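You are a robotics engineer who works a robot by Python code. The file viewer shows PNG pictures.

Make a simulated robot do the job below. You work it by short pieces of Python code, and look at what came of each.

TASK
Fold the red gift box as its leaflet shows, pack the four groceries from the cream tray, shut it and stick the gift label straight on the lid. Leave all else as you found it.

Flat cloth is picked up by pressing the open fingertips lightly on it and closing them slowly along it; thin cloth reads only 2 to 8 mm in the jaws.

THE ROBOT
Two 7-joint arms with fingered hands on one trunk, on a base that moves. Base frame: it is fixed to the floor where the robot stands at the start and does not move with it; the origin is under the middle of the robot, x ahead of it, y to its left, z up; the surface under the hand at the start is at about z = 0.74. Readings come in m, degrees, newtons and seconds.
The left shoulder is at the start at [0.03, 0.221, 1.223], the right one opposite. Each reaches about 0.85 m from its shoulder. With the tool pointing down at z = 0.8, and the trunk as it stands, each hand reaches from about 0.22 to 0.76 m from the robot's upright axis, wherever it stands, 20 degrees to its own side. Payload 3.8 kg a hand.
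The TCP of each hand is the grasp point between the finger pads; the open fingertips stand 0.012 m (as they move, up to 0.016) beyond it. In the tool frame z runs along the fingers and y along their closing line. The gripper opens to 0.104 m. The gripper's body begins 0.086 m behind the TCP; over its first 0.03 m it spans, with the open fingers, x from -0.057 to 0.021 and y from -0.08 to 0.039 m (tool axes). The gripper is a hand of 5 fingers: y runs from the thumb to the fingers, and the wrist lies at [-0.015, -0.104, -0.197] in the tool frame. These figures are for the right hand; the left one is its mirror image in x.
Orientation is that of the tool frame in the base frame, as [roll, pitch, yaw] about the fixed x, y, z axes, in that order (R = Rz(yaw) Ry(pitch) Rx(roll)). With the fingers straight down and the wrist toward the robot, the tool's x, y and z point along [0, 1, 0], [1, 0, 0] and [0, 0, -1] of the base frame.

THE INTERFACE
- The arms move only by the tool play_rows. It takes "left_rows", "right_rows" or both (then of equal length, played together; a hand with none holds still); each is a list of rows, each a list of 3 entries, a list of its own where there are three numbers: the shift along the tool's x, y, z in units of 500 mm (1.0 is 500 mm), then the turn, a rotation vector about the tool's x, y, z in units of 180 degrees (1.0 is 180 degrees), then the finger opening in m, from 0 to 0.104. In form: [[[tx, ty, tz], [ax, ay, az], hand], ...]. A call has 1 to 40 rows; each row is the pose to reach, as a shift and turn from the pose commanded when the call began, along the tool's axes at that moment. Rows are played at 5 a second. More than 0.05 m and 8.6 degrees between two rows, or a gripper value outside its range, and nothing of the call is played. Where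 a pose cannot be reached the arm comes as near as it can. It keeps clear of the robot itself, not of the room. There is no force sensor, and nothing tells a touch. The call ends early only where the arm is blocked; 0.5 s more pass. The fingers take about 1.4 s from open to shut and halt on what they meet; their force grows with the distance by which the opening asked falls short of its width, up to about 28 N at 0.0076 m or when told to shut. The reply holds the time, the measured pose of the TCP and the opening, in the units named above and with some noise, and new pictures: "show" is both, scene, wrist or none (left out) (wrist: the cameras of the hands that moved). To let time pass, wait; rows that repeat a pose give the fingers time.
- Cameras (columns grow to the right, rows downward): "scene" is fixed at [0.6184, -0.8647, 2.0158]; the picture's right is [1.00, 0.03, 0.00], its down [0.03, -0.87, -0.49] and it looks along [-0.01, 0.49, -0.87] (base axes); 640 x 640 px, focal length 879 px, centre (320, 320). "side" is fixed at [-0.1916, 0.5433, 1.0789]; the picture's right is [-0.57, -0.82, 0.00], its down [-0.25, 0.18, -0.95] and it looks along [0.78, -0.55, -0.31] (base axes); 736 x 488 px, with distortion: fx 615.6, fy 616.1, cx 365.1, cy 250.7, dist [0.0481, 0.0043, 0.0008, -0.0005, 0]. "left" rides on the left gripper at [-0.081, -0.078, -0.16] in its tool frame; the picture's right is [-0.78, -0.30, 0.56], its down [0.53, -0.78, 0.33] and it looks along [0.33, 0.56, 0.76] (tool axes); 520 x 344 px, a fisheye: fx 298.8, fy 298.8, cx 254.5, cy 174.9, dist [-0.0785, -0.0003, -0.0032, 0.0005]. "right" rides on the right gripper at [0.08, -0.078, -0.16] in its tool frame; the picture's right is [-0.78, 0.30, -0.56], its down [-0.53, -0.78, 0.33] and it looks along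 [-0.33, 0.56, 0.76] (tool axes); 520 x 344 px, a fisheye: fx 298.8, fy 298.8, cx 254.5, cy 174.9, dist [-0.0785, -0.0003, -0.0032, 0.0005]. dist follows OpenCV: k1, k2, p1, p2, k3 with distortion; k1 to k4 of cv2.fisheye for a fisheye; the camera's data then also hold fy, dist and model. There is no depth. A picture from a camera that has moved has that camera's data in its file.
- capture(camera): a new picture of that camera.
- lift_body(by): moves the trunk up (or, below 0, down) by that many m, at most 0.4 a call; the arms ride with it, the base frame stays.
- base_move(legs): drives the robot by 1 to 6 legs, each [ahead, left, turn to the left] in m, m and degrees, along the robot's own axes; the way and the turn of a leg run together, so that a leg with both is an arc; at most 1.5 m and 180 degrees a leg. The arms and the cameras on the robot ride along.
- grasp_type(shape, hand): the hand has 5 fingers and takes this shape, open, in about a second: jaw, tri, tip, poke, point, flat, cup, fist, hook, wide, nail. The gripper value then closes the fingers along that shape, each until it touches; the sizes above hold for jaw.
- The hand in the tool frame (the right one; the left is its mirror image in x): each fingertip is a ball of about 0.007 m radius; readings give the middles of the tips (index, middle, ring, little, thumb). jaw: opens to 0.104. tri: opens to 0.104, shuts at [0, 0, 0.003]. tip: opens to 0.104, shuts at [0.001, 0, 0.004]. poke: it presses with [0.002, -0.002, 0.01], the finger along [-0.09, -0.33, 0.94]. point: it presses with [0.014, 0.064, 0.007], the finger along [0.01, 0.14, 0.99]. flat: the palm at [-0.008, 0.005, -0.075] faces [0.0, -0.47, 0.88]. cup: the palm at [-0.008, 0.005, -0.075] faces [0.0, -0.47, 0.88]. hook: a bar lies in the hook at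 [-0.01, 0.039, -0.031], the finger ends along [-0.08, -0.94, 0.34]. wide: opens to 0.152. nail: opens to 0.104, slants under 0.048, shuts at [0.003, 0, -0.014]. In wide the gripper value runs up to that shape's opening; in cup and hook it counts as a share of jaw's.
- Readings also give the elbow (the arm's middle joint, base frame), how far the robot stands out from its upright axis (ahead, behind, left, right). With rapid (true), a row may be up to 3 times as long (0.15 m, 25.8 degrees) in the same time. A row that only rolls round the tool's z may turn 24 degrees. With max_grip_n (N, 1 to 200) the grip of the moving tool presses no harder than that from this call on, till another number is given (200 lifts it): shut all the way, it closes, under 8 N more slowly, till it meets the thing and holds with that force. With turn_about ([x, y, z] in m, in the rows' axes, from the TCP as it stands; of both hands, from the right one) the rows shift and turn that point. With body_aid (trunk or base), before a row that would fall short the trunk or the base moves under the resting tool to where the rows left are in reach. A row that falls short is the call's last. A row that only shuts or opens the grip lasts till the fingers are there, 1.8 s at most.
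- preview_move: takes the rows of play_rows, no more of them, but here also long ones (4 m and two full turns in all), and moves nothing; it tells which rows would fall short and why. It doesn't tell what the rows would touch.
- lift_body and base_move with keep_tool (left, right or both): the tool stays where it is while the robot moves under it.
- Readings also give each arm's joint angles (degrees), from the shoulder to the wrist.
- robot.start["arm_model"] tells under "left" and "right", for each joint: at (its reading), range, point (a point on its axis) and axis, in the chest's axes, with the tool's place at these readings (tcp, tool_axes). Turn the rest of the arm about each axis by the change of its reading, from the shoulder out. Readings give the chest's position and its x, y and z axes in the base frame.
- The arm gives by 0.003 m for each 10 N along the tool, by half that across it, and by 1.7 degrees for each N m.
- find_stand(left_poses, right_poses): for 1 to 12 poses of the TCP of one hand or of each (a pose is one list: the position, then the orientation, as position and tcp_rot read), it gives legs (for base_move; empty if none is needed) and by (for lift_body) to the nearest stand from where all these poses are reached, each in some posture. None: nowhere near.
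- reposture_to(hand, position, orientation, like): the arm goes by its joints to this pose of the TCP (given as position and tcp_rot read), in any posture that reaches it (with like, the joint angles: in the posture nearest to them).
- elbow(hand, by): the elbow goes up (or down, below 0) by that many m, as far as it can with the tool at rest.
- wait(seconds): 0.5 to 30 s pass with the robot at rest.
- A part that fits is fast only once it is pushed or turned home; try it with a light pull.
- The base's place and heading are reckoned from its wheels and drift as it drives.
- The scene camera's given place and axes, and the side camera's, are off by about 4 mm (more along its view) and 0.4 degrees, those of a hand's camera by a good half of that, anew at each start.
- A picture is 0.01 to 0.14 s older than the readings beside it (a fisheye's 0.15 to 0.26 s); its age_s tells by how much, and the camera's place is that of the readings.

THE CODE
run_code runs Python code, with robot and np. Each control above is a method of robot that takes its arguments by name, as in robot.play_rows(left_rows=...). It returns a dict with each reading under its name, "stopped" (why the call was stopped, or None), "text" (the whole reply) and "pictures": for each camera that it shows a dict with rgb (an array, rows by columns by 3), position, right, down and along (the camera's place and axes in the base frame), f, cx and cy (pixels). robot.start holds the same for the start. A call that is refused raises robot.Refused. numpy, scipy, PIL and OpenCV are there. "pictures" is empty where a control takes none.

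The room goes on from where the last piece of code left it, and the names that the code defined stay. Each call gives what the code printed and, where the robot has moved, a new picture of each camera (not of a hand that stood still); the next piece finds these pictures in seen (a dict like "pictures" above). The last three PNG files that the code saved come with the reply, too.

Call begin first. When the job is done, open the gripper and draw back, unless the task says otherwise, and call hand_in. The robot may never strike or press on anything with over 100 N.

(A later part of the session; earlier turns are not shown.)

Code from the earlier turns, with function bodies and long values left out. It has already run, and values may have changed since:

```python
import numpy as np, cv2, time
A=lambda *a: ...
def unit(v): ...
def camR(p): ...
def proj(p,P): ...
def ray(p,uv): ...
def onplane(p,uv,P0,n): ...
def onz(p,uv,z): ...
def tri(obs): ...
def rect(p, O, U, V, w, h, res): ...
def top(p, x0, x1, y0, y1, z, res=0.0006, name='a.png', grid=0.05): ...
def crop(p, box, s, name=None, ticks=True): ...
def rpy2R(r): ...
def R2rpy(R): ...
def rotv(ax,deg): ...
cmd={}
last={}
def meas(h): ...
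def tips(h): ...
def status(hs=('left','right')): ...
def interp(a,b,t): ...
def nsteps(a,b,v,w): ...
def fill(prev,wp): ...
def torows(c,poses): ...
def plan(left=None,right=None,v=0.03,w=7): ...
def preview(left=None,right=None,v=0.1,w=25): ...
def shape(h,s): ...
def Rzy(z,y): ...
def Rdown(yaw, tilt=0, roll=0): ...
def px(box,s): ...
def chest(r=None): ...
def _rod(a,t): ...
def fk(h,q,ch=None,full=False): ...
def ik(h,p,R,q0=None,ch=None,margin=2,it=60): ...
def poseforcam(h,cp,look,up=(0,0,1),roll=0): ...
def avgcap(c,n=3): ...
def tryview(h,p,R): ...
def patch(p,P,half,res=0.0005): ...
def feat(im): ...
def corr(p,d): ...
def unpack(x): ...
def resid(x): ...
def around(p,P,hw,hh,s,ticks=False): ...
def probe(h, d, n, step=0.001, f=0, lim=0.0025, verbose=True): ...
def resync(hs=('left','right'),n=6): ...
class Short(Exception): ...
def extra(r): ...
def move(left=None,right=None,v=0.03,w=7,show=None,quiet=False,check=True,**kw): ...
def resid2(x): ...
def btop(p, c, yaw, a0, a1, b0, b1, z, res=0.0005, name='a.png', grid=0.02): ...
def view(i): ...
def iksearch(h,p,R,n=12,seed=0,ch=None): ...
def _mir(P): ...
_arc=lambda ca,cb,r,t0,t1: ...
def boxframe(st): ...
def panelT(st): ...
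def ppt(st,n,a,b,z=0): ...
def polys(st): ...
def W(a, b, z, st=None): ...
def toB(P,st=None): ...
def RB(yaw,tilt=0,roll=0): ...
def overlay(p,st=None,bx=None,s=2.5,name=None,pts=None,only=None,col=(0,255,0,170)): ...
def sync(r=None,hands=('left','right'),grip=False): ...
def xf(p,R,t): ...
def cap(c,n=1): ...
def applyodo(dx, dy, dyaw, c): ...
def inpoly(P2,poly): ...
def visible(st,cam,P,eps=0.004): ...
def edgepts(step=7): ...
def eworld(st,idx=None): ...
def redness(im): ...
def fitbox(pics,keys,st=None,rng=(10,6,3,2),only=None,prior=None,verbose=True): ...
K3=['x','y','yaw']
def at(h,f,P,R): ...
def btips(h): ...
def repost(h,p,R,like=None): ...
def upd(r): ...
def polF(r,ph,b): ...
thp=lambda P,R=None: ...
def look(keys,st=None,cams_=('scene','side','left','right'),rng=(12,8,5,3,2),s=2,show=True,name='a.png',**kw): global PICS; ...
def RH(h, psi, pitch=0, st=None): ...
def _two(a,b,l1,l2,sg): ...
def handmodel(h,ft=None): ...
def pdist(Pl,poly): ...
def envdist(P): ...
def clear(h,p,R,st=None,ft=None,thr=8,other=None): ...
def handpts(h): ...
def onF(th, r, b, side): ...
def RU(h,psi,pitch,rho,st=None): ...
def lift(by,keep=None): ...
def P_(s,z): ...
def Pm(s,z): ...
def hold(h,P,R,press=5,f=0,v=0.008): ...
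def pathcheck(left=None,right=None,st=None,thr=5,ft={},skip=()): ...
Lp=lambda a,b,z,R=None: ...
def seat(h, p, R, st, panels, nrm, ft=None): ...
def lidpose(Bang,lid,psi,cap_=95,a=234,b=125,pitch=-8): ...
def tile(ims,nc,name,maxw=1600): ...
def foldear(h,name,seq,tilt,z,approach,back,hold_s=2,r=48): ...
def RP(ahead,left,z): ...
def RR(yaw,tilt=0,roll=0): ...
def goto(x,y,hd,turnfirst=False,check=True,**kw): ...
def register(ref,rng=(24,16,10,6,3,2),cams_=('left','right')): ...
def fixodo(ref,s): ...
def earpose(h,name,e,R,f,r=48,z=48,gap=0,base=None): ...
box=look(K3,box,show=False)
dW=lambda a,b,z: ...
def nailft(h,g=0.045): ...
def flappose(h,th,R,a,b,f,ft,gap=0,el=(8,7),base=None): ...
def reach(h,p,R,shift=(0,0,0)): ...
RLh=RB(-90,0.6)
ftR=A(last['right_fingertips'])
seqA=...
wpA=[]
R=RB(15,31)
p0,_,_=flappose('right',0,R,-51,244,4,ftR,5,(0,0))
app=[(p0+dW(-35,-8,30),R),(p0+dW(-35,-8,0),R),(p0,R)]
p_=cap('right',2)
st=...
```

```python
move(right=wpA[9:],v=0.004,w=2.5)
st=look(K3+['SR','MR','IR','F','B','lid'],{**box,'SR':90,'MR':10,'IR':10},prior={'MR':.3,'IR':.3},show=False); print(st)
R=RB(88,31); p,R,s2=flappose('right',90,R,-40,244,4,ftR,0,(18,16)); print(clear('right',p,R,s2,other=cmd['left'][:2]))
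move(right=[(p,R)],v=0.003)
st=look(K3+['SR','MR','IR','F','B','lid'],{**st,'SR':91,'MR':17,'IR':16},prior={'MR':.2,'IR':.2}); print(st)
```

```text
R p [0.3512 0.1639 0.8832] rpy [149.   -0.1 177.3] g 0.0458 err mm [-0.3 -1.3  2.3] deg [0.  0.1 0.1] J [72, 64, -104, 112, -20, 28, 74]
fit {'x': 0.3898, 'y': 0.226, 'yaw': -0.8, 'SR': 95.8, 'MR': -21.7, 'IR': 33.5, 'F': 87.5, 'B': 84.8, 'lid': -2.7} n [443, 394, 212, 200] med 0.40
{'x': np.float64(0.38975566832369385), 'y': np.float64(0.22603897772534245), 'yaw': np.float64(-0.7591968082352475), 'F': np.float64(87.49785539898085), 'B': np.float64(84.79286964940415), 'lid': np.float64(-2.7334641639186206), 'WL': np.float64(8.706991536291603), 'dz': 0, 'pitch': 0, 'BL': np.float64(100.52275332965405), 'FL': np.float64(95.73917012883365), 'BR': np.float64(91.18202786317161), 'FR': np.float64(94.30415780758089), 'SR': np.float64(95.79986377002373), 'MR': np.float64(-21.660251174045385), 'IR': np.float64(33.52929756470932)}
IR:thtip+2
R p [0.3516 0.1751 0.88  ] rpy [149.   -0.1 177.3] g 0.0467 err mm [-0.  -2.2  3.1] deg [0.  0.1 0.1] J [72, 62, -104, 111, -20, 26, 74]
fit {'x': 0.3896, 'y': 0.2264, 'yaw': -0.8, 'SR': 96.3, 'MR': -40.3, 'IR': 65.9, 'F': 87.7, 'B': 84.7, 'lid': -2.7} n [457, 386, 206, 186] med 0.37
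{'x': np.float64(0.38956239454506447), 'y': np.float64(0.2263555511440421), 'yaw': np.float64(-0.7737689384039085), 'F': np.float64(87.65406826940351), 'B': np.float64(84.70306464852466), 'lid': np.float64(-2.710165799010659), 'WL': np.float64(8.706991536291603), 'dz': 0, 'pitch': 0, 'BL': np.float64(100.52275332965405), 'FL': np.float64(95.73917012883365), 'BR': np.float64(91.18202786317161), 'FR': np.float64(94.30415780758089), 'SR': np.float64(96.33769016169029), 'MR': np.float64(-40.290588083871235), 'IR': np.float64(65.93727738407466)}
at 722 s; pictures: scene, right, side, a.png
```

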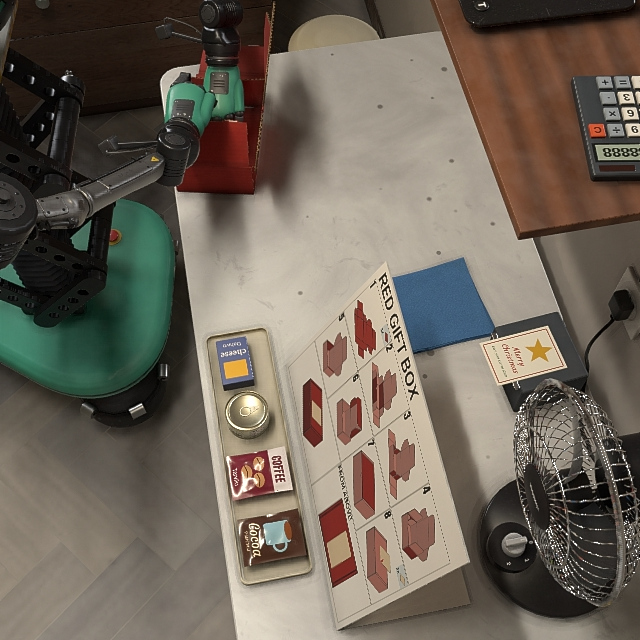

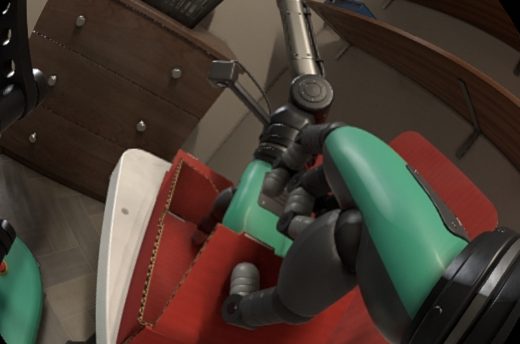

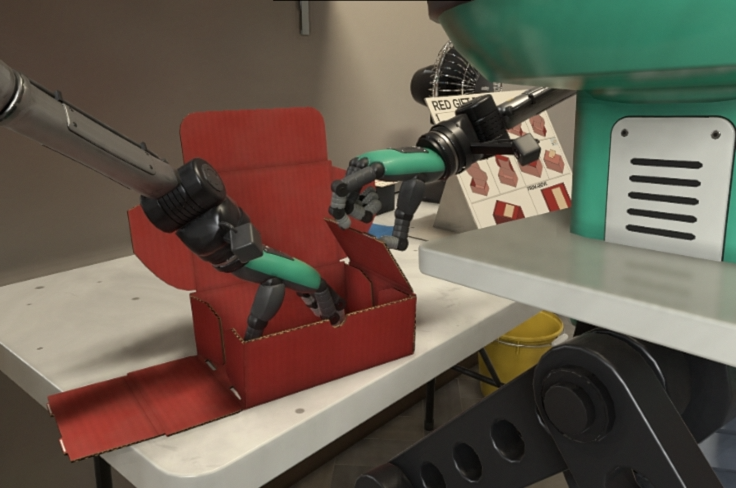

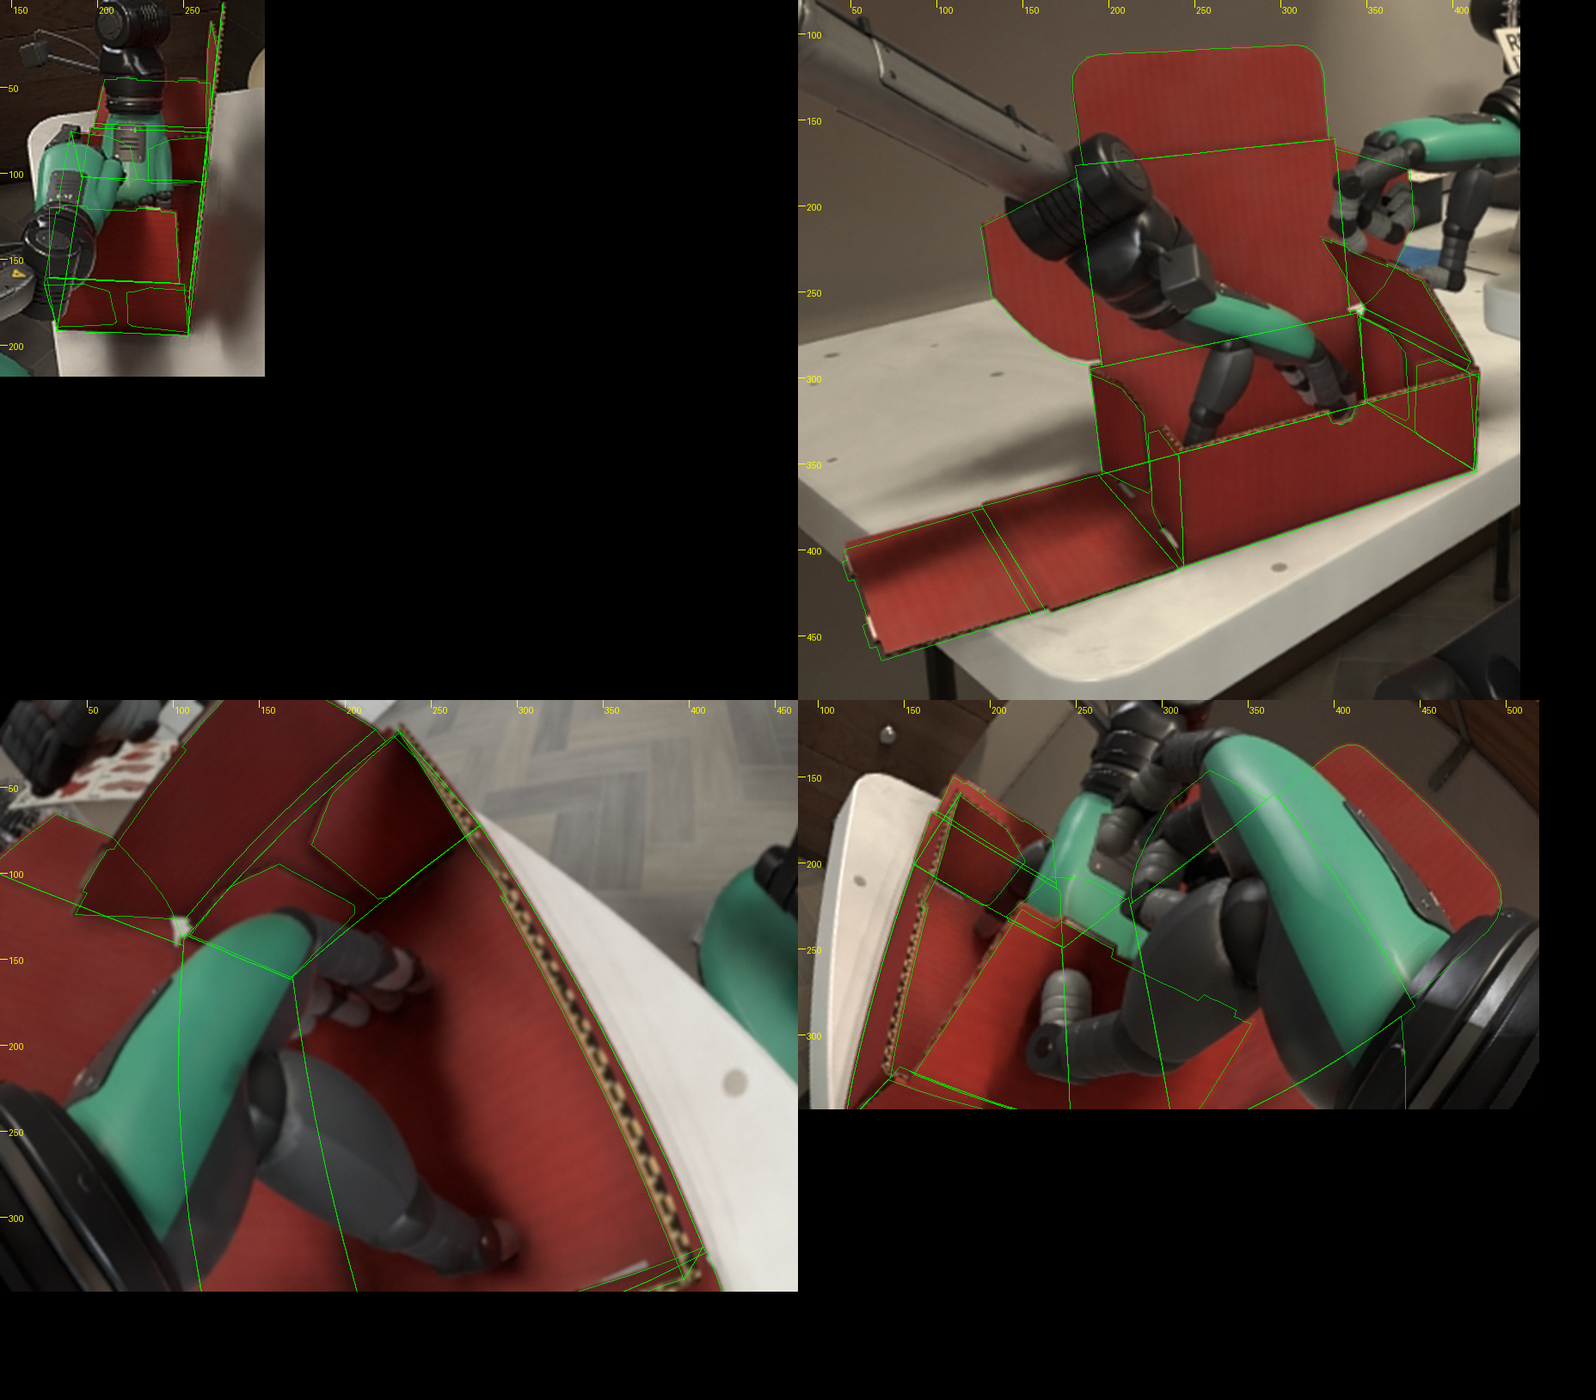

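```python
move(right=[wpA[10],wpA[9],wpA[8],wpA[7],wpA[6]],v=0.012,w=5)
move(right=[(cmd['right'][0]+dW(0,-30,10),)],v=0.015)
PT={'MR':2,'ML':2,'IR':.1,'IL':.1}
st=look(K3+['SR','IR','F','B','lid'],{**box,'SR':68,'MR':2,'IR':4},prior=PT); print(st)
```

```text
R p [0.3588 0.0753 0.8605] rpy [148.9   0.  154.2] g 0.0447 err mm [ 0.5 -0.8  0.4] deg [ 0.1 -0.   0. ] J [51, 80, -91, 118, 7, 17, 46]
R p [0.3571 0.0455 0.8715] rpy [148.9   0.  154.2] g 0.0447 err mm [-0.8 -0.6  1.4] deg [ 0.1 -0.   0. ] J [53, 85, -92, 118, 4, 22, 50]
fit {'x': 0.3895, 'y': 0.2292, 'yaw': -1.0, 'SR': 60.2, 'IR': 6.8, 'F': 87.6, 'B': 84.6, 'lid': -2.4} n [493, 353, 193, 343] med 0.42
{'x': np.float64(0.38949155705334676), 'y': np.float64(0.22918571561964016), 'yaw': np.float64(-0.9502739179926513), 'F': np.float64(87.59168849861726), 'B': np.float64(84.59168671410892), 'lid': np.float64(-2.419128534695959), 'WL': np.float64(8.706991536291603), 'dz': 0, 'pitch': 0, 'BL': np.float64(100.52275332965405), 'FL': np.float64(95.73917012883365), 'BR': np.float64(91.18202786317161), 'FR': np.float64(94.30415780758089), 'SR': np.float64(60.237123208777014), 'MR': 2, 'IR': np.float64(6.804799285070464)}
at 729 s; pictures: scene, right, side, a.png
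```

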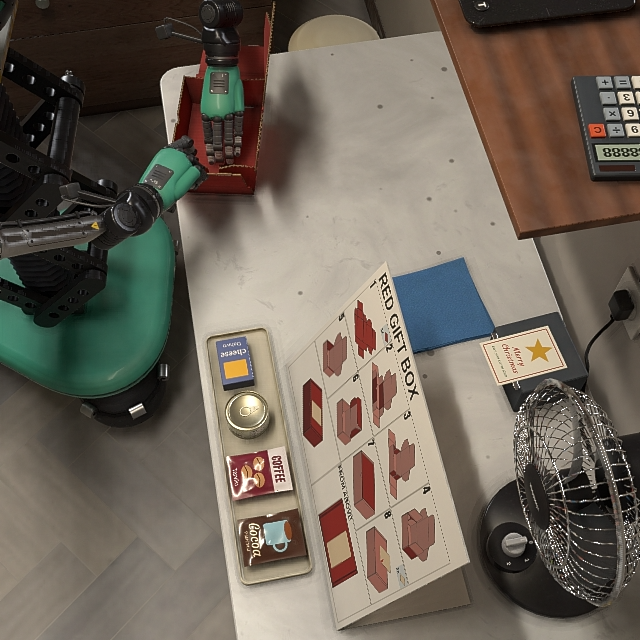

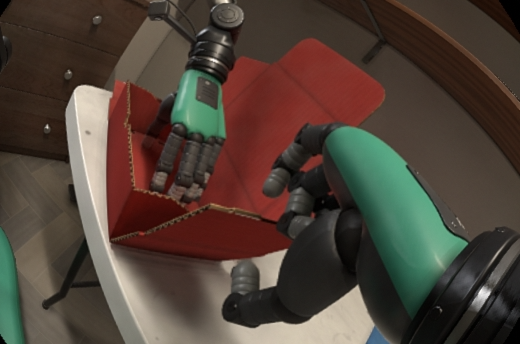

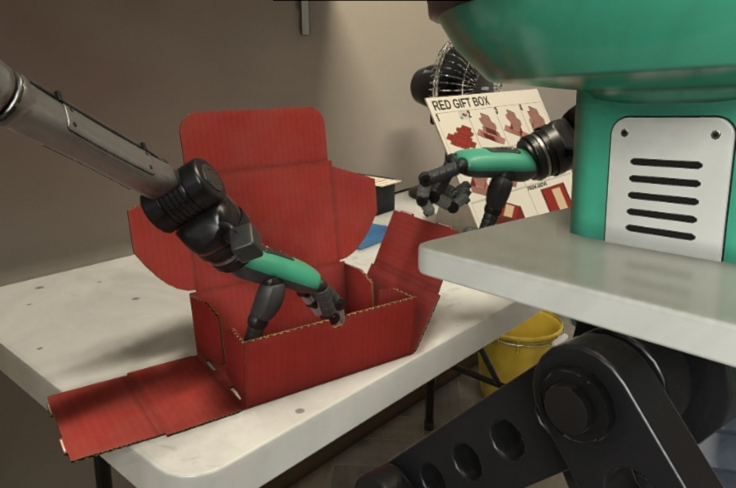

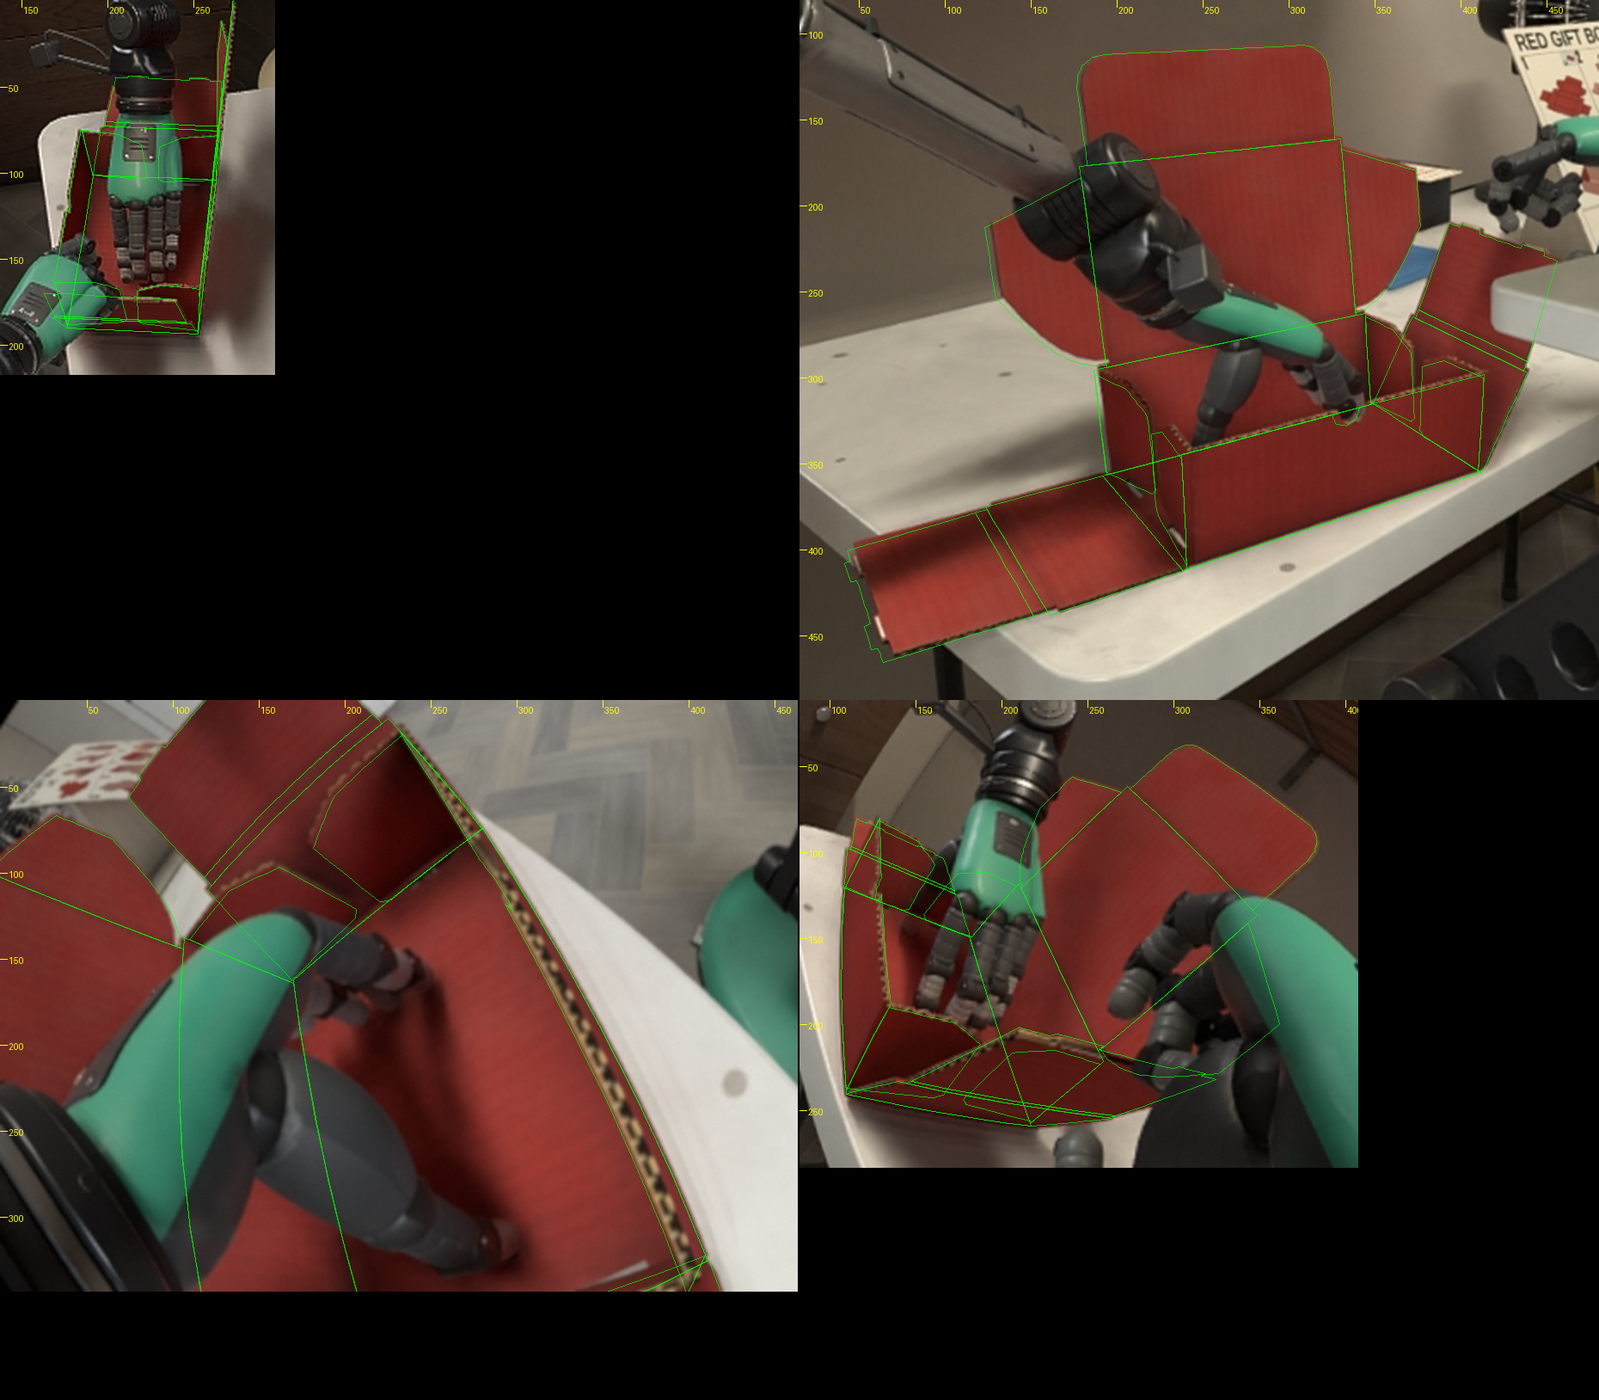

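```python
box.update(st)
move(right=[(W(-50,-230,200),RB(70,20))])
shape('right','jaw'); move(right=[(None,None,0.066)])
L=[(cmd['left'][0]+A(0,0,0.015),),(W(-10,20,130),RB(-90,0)),(W(-30,200,130),RB(-80,15)),(W(-30,290,90),RB(-80,31))]
pathcheck(left=L); move(left=L[:2],v=0.015); move(left=L[2:])
shape('left','nail'); move(left=[(None,None,0.046)])
RRh=RB(90,0.6)
pH,_=at('right',0,W(-14,0,10.3),RRh)
Rw=[(W(-15,-150,215),RB(85,5)),(pH+A(0,0,0.19),RRh),(pH+A(0,0,0.03),RRh)]
pathcheck(right=Rw,thr=12); print(preview(right=Rw)['text'][:100])
st=look(K3+['SR','IR','F','B','lid','FR','BR','FL','BL'],box,prior={**PT,'FR':.15,'BR':.15,'FL':.15,'BL':.15}); print(st)
```

```text
R p [ 0.3345 -0.0003  0.9421] rpy [159.9   0.  158.8] g 0.0447 err mm [-1.2 -0.4  1.6] deg [ 0.1 -0.  -0.2] J [60, 99, -83, 128, -38, 31, 98]
R p [ 0.3349 -0.      0.9417] rpy [159.8  -0.2 158.9] g 0.0654 err mm [-0.7 -0.1  1.2] deg [ 0.3  0.1 -0.1] J [60, 98, -83, 128, -37, 31, 97]
check left {'table': (4, 'indextip+4,middletip+4,thtip+4', '1/52'), 'base': (1, 'indextip+1,middletip+1,thtip+1', '1/52')}
L p [0.3795 0.2501 0.8714] rpy [179.9  -0.1  -0.9] g 0.1026 err mm [-0.4  0.8  0.9] deg [-0.1 -0.1  0.1] J [92, 42, -112, 106, 108, -36, -44]
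L p [0.3644 0.52   0.8298] rpy [148.7  -0.2   9. ] g 0.1026 err mm [ 0.   0.3 -0.7] deg [-0.3 -0.2 -0. ] J [54, 73, -87, 78, 165, -66, -123]
L p [0.3644 0.5195 0.8299] rpy [148.9  -0.1   9. ] g 0.0424 err mm [ 0.1 -0.2 -0.6] deg [-0.1 -0.1 -0. ] J [54, 73, -87, 79, 164, -66, -122]
check right {'FR': (1, 'th2+1,thtip+2', '46/46')}
every row is in reach
right fingertips at the last pose, as now bent (base frame): [[0.373, 0.229, 0
fit {'x': 0.3893, 'y': 0.2279, 'yaw': -0.8, 'SR': 61.0, 'IR': 6.5, 'F': 87.9, 'B': 84.6, 'lid': -2.6, 'FR': 96.0, 'BR': 90.9, 'FL': 97.7, 'BL': 100.2} n [550, 400, 446, 426] med 0.37
{'x': np.float64(0.38931042312898206), 'y': np.float64(0.22793311252777973), 'yaw': np.float64(-0.7974903786957128), 'F': np.float64(87.85578216499971), 'B': np.float64(84.59029110532026), 'lid': np.float64(-2.585152752408849), 'WL': np.float64(8.706991536291603), 'dz': 0, 'pitch': 0, 'BL': np.float64(100.15004377631617), 'FL': np.float64(97.69802005301209), 'BR': np.float64(90.85847833334941), 'FR': np.float64(95.99277801911975), 'SR': np.float64(60.96270430593939), 'MR': 2, 'IR': np.float64(6.527342841765393)}
at 743 s; pictures: scene, right, left, side, a.png
```

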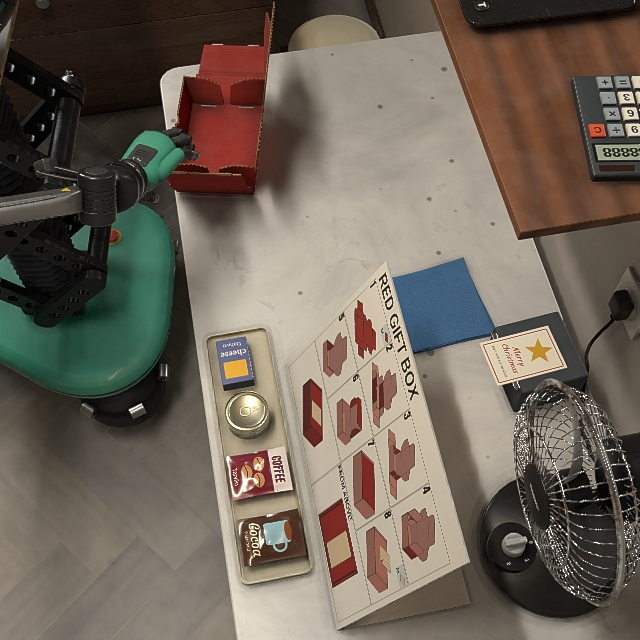

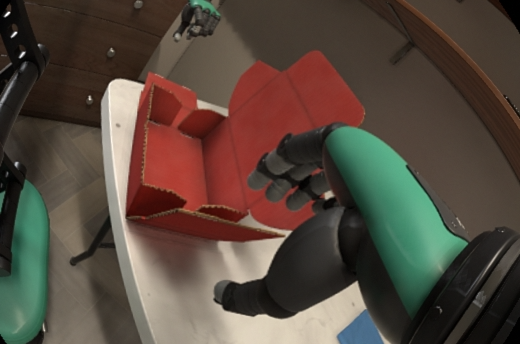

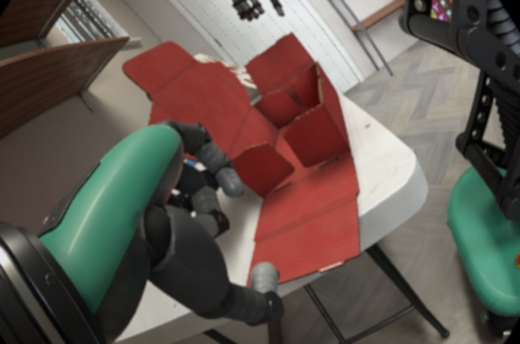

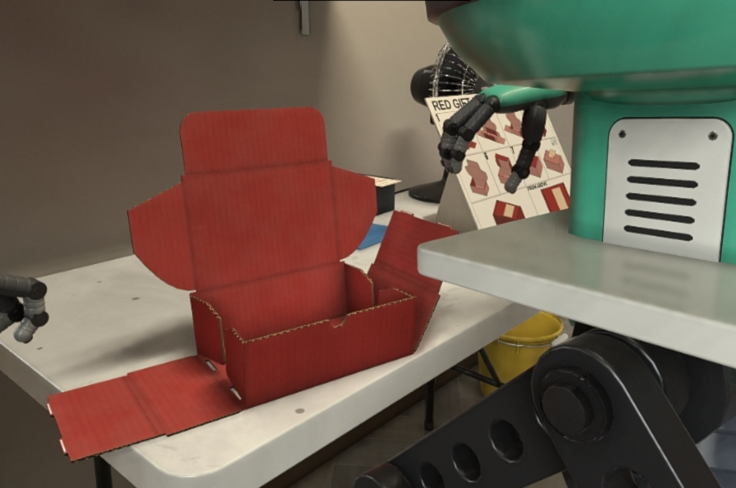

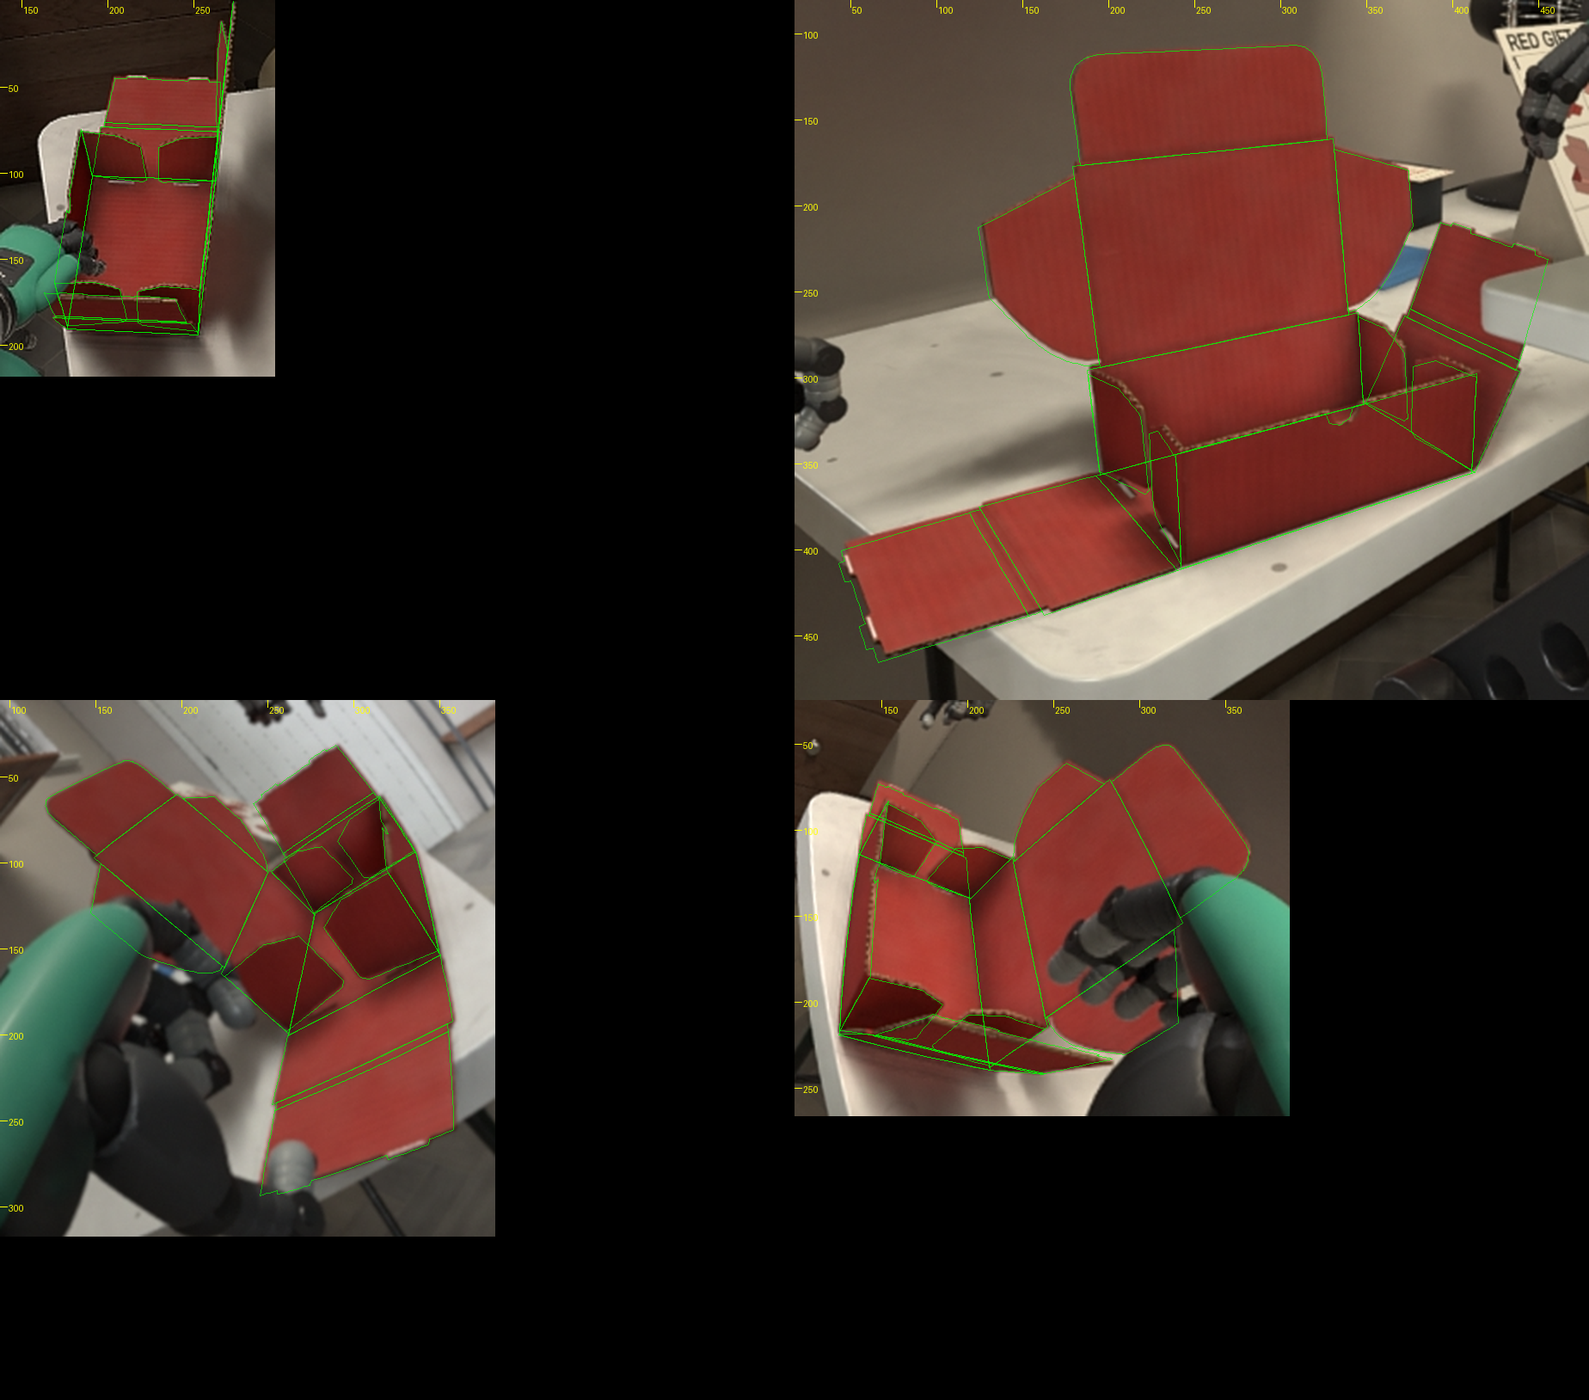

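```python
box.update(st)
pH,_=at('right',0,W(-14,4,10.3),RRh)
Rw=[(W(-15,-150,215),RB(85,5)),(pH+A(0,0,0.19),RRh),(pH+A(0,0,0.03),RRh)]
move(right=Rw); hold('right',W(-14,4,10.3),RRh,press=6.5); print(btips('right'))
L=[(W(-50,300,130),RB(-60,10)),(W(-60,300,130),RB(-35,10)),(W(-80,300,120),RB(-35,25)),(W(-110,290,90),RB(-15,31))]
pathcheck(left=L)
for w_ in L: move(left=[w_])
```

```text
R p [0.3801 0.1912 0.7862] rpy [179.3  -0.1 179. ] g 0.067 err mm [-0.1 -0.8  1. ] deg [ 0.1  0.1 -0. ] J [61, 43, -90, 100, -95, 41, 141]
R p [0.3802 0.1926 0.7553] rpy [179.4   0.1 178.9] g 0.0669 err mm [-0.   0.6  6.6] deg [-0.  -0.1 -0.1] J [58, 40, -90, 94, -95, 38, 137]
[[-13.9   4.6  10.4]
 [  2.2   4.1  11.3]
 [ 18.3   3.7  14.9]
 [ 33.4   5.8  27.4]
 [ -9.1 -77.   11.5]]
check left {}
L p [0.3417 0.5272 0.8707] rpy [170.1   0.2  29.3] g 0.0458 err mm [-1.8 -1.4  0.2] deg [-0.   0.2  0.1] J [55, 93, -82, 112, 135, -36, -80]
L p [0.3336 0.5285 0.8715] rpy [169.9  -0.1  54.2] g 0.0458 err mm [ 0.1 -0.2  1. ] deg [ 0.  -0.1  0. ] J [43, 101, -77, 125, 108, -9, -39]
L p [0.3134 0.5288 0.8613] rpy [154.8   0.2  54. ] g 0.0458 err mm [-0.1 -0.2  0.8] deg [-0.3 -0.  -0.2] J [104, 112, -141, 122, 162, -16, -109]
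Traceback (most recent call last):
  File "code106", line 7, in <module>
    for w_ in L: move(left=[w_])
                 ~~~~^^^^^^^^^^^
  File "code15", line 16, in move
    raise Short('rows %d-%d of %d: '%(i,j,n)+pv['text'])
Short: rows 0-3 of 3: left hand would fall short: row 1, 2, 3 (row 1: joint 3, 5 at its end (1 is at the shoulder); short by 0.004 m and 2.0 degrees; another posture of the arm reaches the last pose; with body_aid the robot looks for a place from which the rows are in reach)
left fingertips at the last pose, as now bent (base frame): [[0.296, 0.513, 0.858], [0.255, 0.535, 0.869], [0.252, 0.552, 0.875], [0.252, 0.564, 0.88], [0.247, 0.526, 0.827]]
at 753 s; pictures: scene, right, left, side
```

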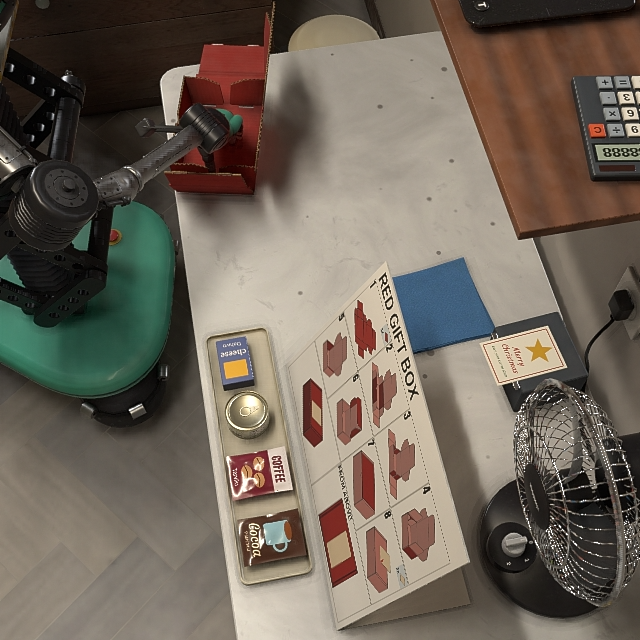

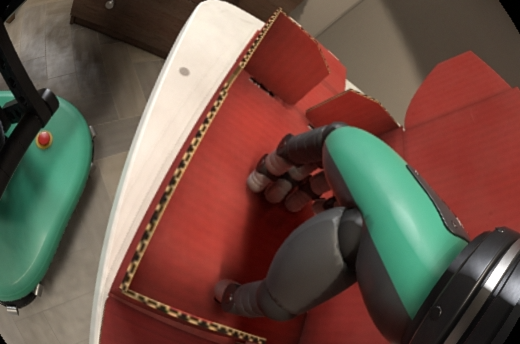

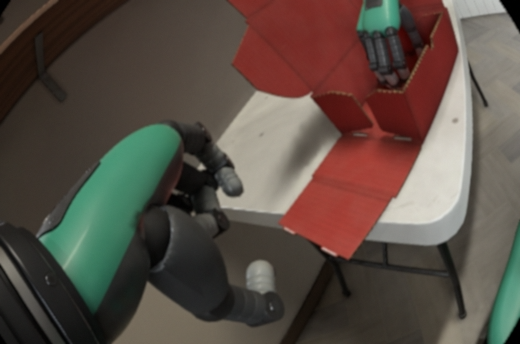

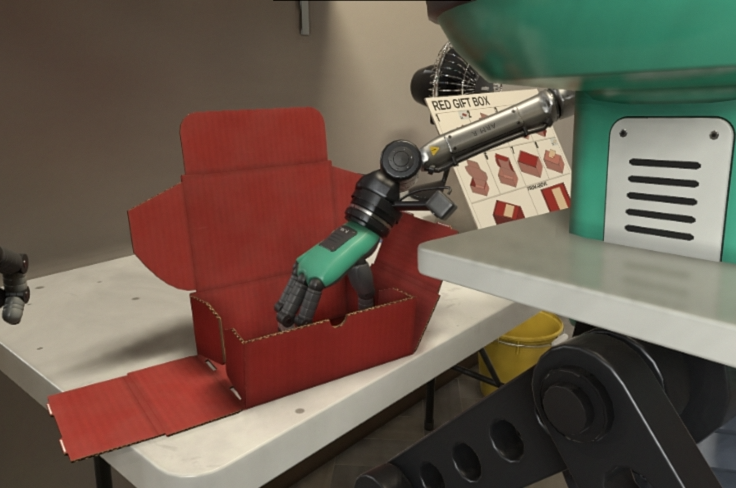

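```python
repost('left',W(-80,310,135),RB(-35,25),like=[60,100,-90,122,-18,16,71])
ftL=A(last['left_fingertips']); print(np.round(ftL*1000))
seqL=[(0,(0,0),-70,-38,251),(6,(5,5),-70,-38,251),(15,(6,6),-72,-38,250),(25,(6,7),-74,-38,249),(35,(6,7),-77,-38,248),(45,(6,7),-80,-38,247),(55,(6,7),-83,-38,246),(65,(6,7),-86,-38,245),(75,(6,7),-88,-38,244),(85,(7,7),-88,-38,244),(90,(10,10),-88,-38,244),(90,(18,16),-88,-38,244)]
wpL=[]
for th,el,yw,a,b in seqL:
    R=RB(yw,31); p,R,s2=flappose('left',th,R,a,b,4,ftL,0,el); wpL.append((p,R))
    print(yw,th,np.round(toB(p+R@ftL[4])),clear('left',p,R,s2,other=cmd['right'][:2]))
R=wpL[0][1]; p0,_,_=flappose('left',0,R,-38,251,4,ftL,5,(0,0))
app=[(p0+dW(-12,45,60),R),(p0+dW(-12,40,0),R),(p0,R)]
pathcheck(left=app); print(preview(left=app+wpL)['text'][:300])
```

```text
None []
L p [0.3142 0.5387 0.876 ] rpy [155.1  -0.4  54.2] g 0.0458 err mm [ 0.6 -0.4  0.5] deg [ 0.4 -0.2  0. ] J [77, 107, -117, 123, 12, 17, 46]
[[ -1.  29. -14.]
 [  8.  -4. -47.]
 [ 24.  -8. -56.]
 [ 36.  -9. -62.]
 [ -1. -30. -14.]]
-70 0 [-38. 251.  -8.] IL:thtip+0,th2+1
-70 6 [-38. 251.  18.] IL:thtip+0,th2+5
-72 15 [-38. 245.  42.] IL:thtip+0
-74 25 [-38. 235.  65.] IL:thtip+0
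-77 35 [-38. 221.  85.] IL:thtip+0
-80 45 [-38. 204. 103.] IL:thtip+0
-83 55 [-38. 185. 117.] IL:thtip+0
-86 65 [-38. 163. 127.] IL:thtip+0
-88 75 [-38. 141. 134.] IL:thtip+0,middletip+6,middle2+7
-88 85 [-38. 116. 138.] IL:thtip+0,middle2+5,middletip+6
-88 90 [-38.  98. 137.] IL:thtip+0,middle2+6,middletip+7
-88 90 [-38.  85. 133.] IL:thtip+0
check left {'IL': (3, 'th2+3', '28/28')}
every row is in reach
left fingertips at the last pose, as now bent (base frame): [[0.352, 0.262, 0.904], [0.361, 0.307, 0.916], [0.377, 0.315, 0.922], [0.388, 0.319, 0.926], [0.351, 0.313, 0.873]]
at 757 s; pictures: scene, left, side
```

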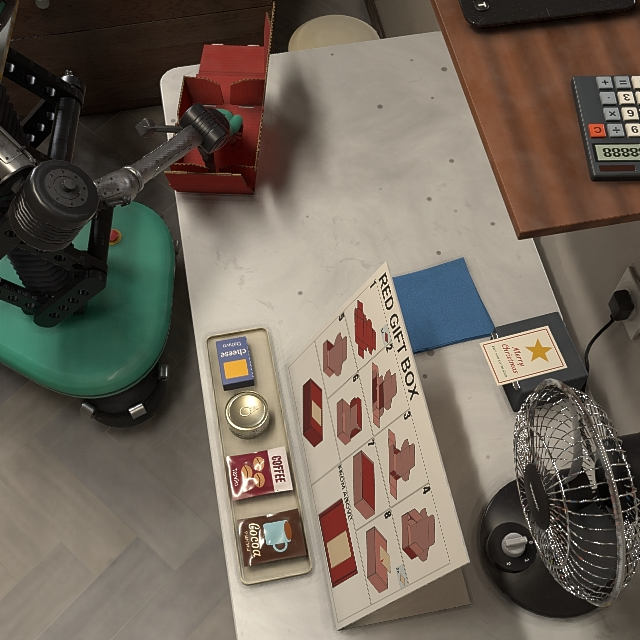

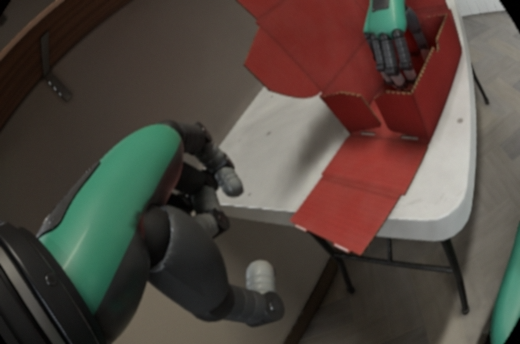

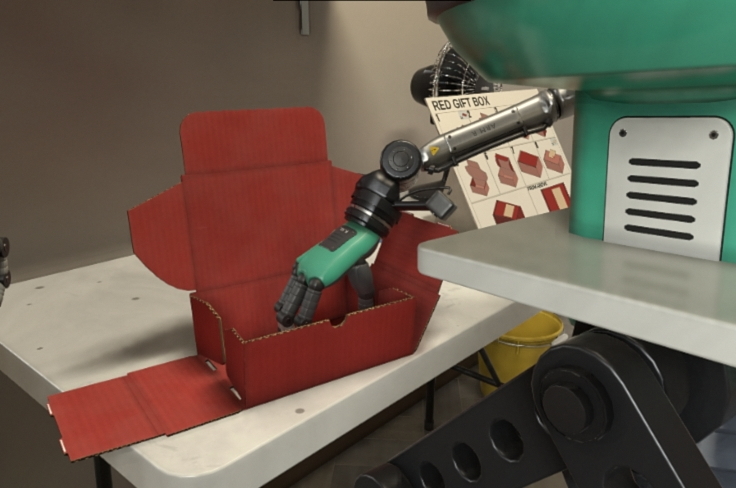

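```python
wpL=[]
for th,el,yw,a,b in seqL:
    R=RB(yw,31); p,R,s2=flappose('left',th,R,-14,b+(1 if th<10 else 0),4,ftL,0,el); wpL.append((p,R))
    c=clear('left',p,R,s2,other=cmd['right'][:2],thr=5); print(th,c)
R=wpL[0][1]; p0,_,_=flappose('left',0,R,-14,252,4,ftL,4,(0,0))
app=[(p0+dW(-12,45,60),R),(p0+dW(-12,40,0),R),(p0,R)]
pathcheck(left=app)
move(left=app[:2],v=0.02); move(left=app[2:],v=0.006)
p_=cap('left',2); crop(p_,(130,130,390,344),3,'b.png')
move(left=wpL[:4],v=0.004,w=2)
st=look(K3+['SL','IL'],{**box,'SL':25,'ML':6,'IL':7},prior=PT); print(st)
```

```text
0 IL:thtip+0,th2+2
6 IL:thtip+0
15 IL:thtip+0
25 IL:thtip+0
35 IL:thtip+0
45 IL:thtip+0
55 IL:thtip+0
65 IL:thtip+0
75 IL:thtip+0
85 IL:thtip+0
90 IL:thtip+0
90 IL:thtip+0
check left {'IL': (3, 'th2+3,thtip+4', '29/29')}
L p [0.3795 0.4886 0.7326] rpy [148.7  -0.2  19.1] g 0.0458 err mm [-0.2 -0.6  0.3] deg [-0.2 -0.3 -0.1] J [63, 59, -117, 68, 15, 57, 36]
L p [0.3901 0.4486 0.7324] rpy [148.9  -0.1  19.2] g 0.0458 err mm [-1.  -0.5  0.1] deg [-0.1 -0.1  0. ] J [63, 56, -116, 71, 15, 51, 37]
L p [0.3873 0.4329 0.809 ] rpy [148.8   0.   15.2] g 0.0453 err mm [-1.3  2.  -0.6] deg [-0.2 -0.1  0. ] J [76, 65, -118, 87, 5, 47, 48]
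fit {'x': 0.3892, 'y': 0.2276, 'yaw': -0.9, 'SL': 20.8, 'IL': 17.4} n [578, 353, 344, 254] med 0.43
{'x': np.float64(0.3892435563339168), 'y': np.float64(0.22757084648627793), 'yaw': np.float64(-0.9112769558130678), 'F': np.float64(87.85578216499971), 'B': np.float64(84.59029110532026), 'lid': np.float64(-2.585152752408849), 'WL': np.float64(8.706991536291603), 'dz': 0, 'pitch': 0, 'BL': np.float64(100.15004377631617), 'FL': np.float64(97.69802005301209), 'BR': np.float64(90.85847833334941), 'FR': np.float64(95.99277801911975), 'SR': np.float64(60.96270430593939), 'MR': 2, 'IR': np.float64(6.527342841765393), 'SL': np.float64(20.756157898691725), 'ML': 6, 'IL': np.float64(17.387359306049373)}
at 766 s; pictures: scene, left, side, b.png, a.png
```

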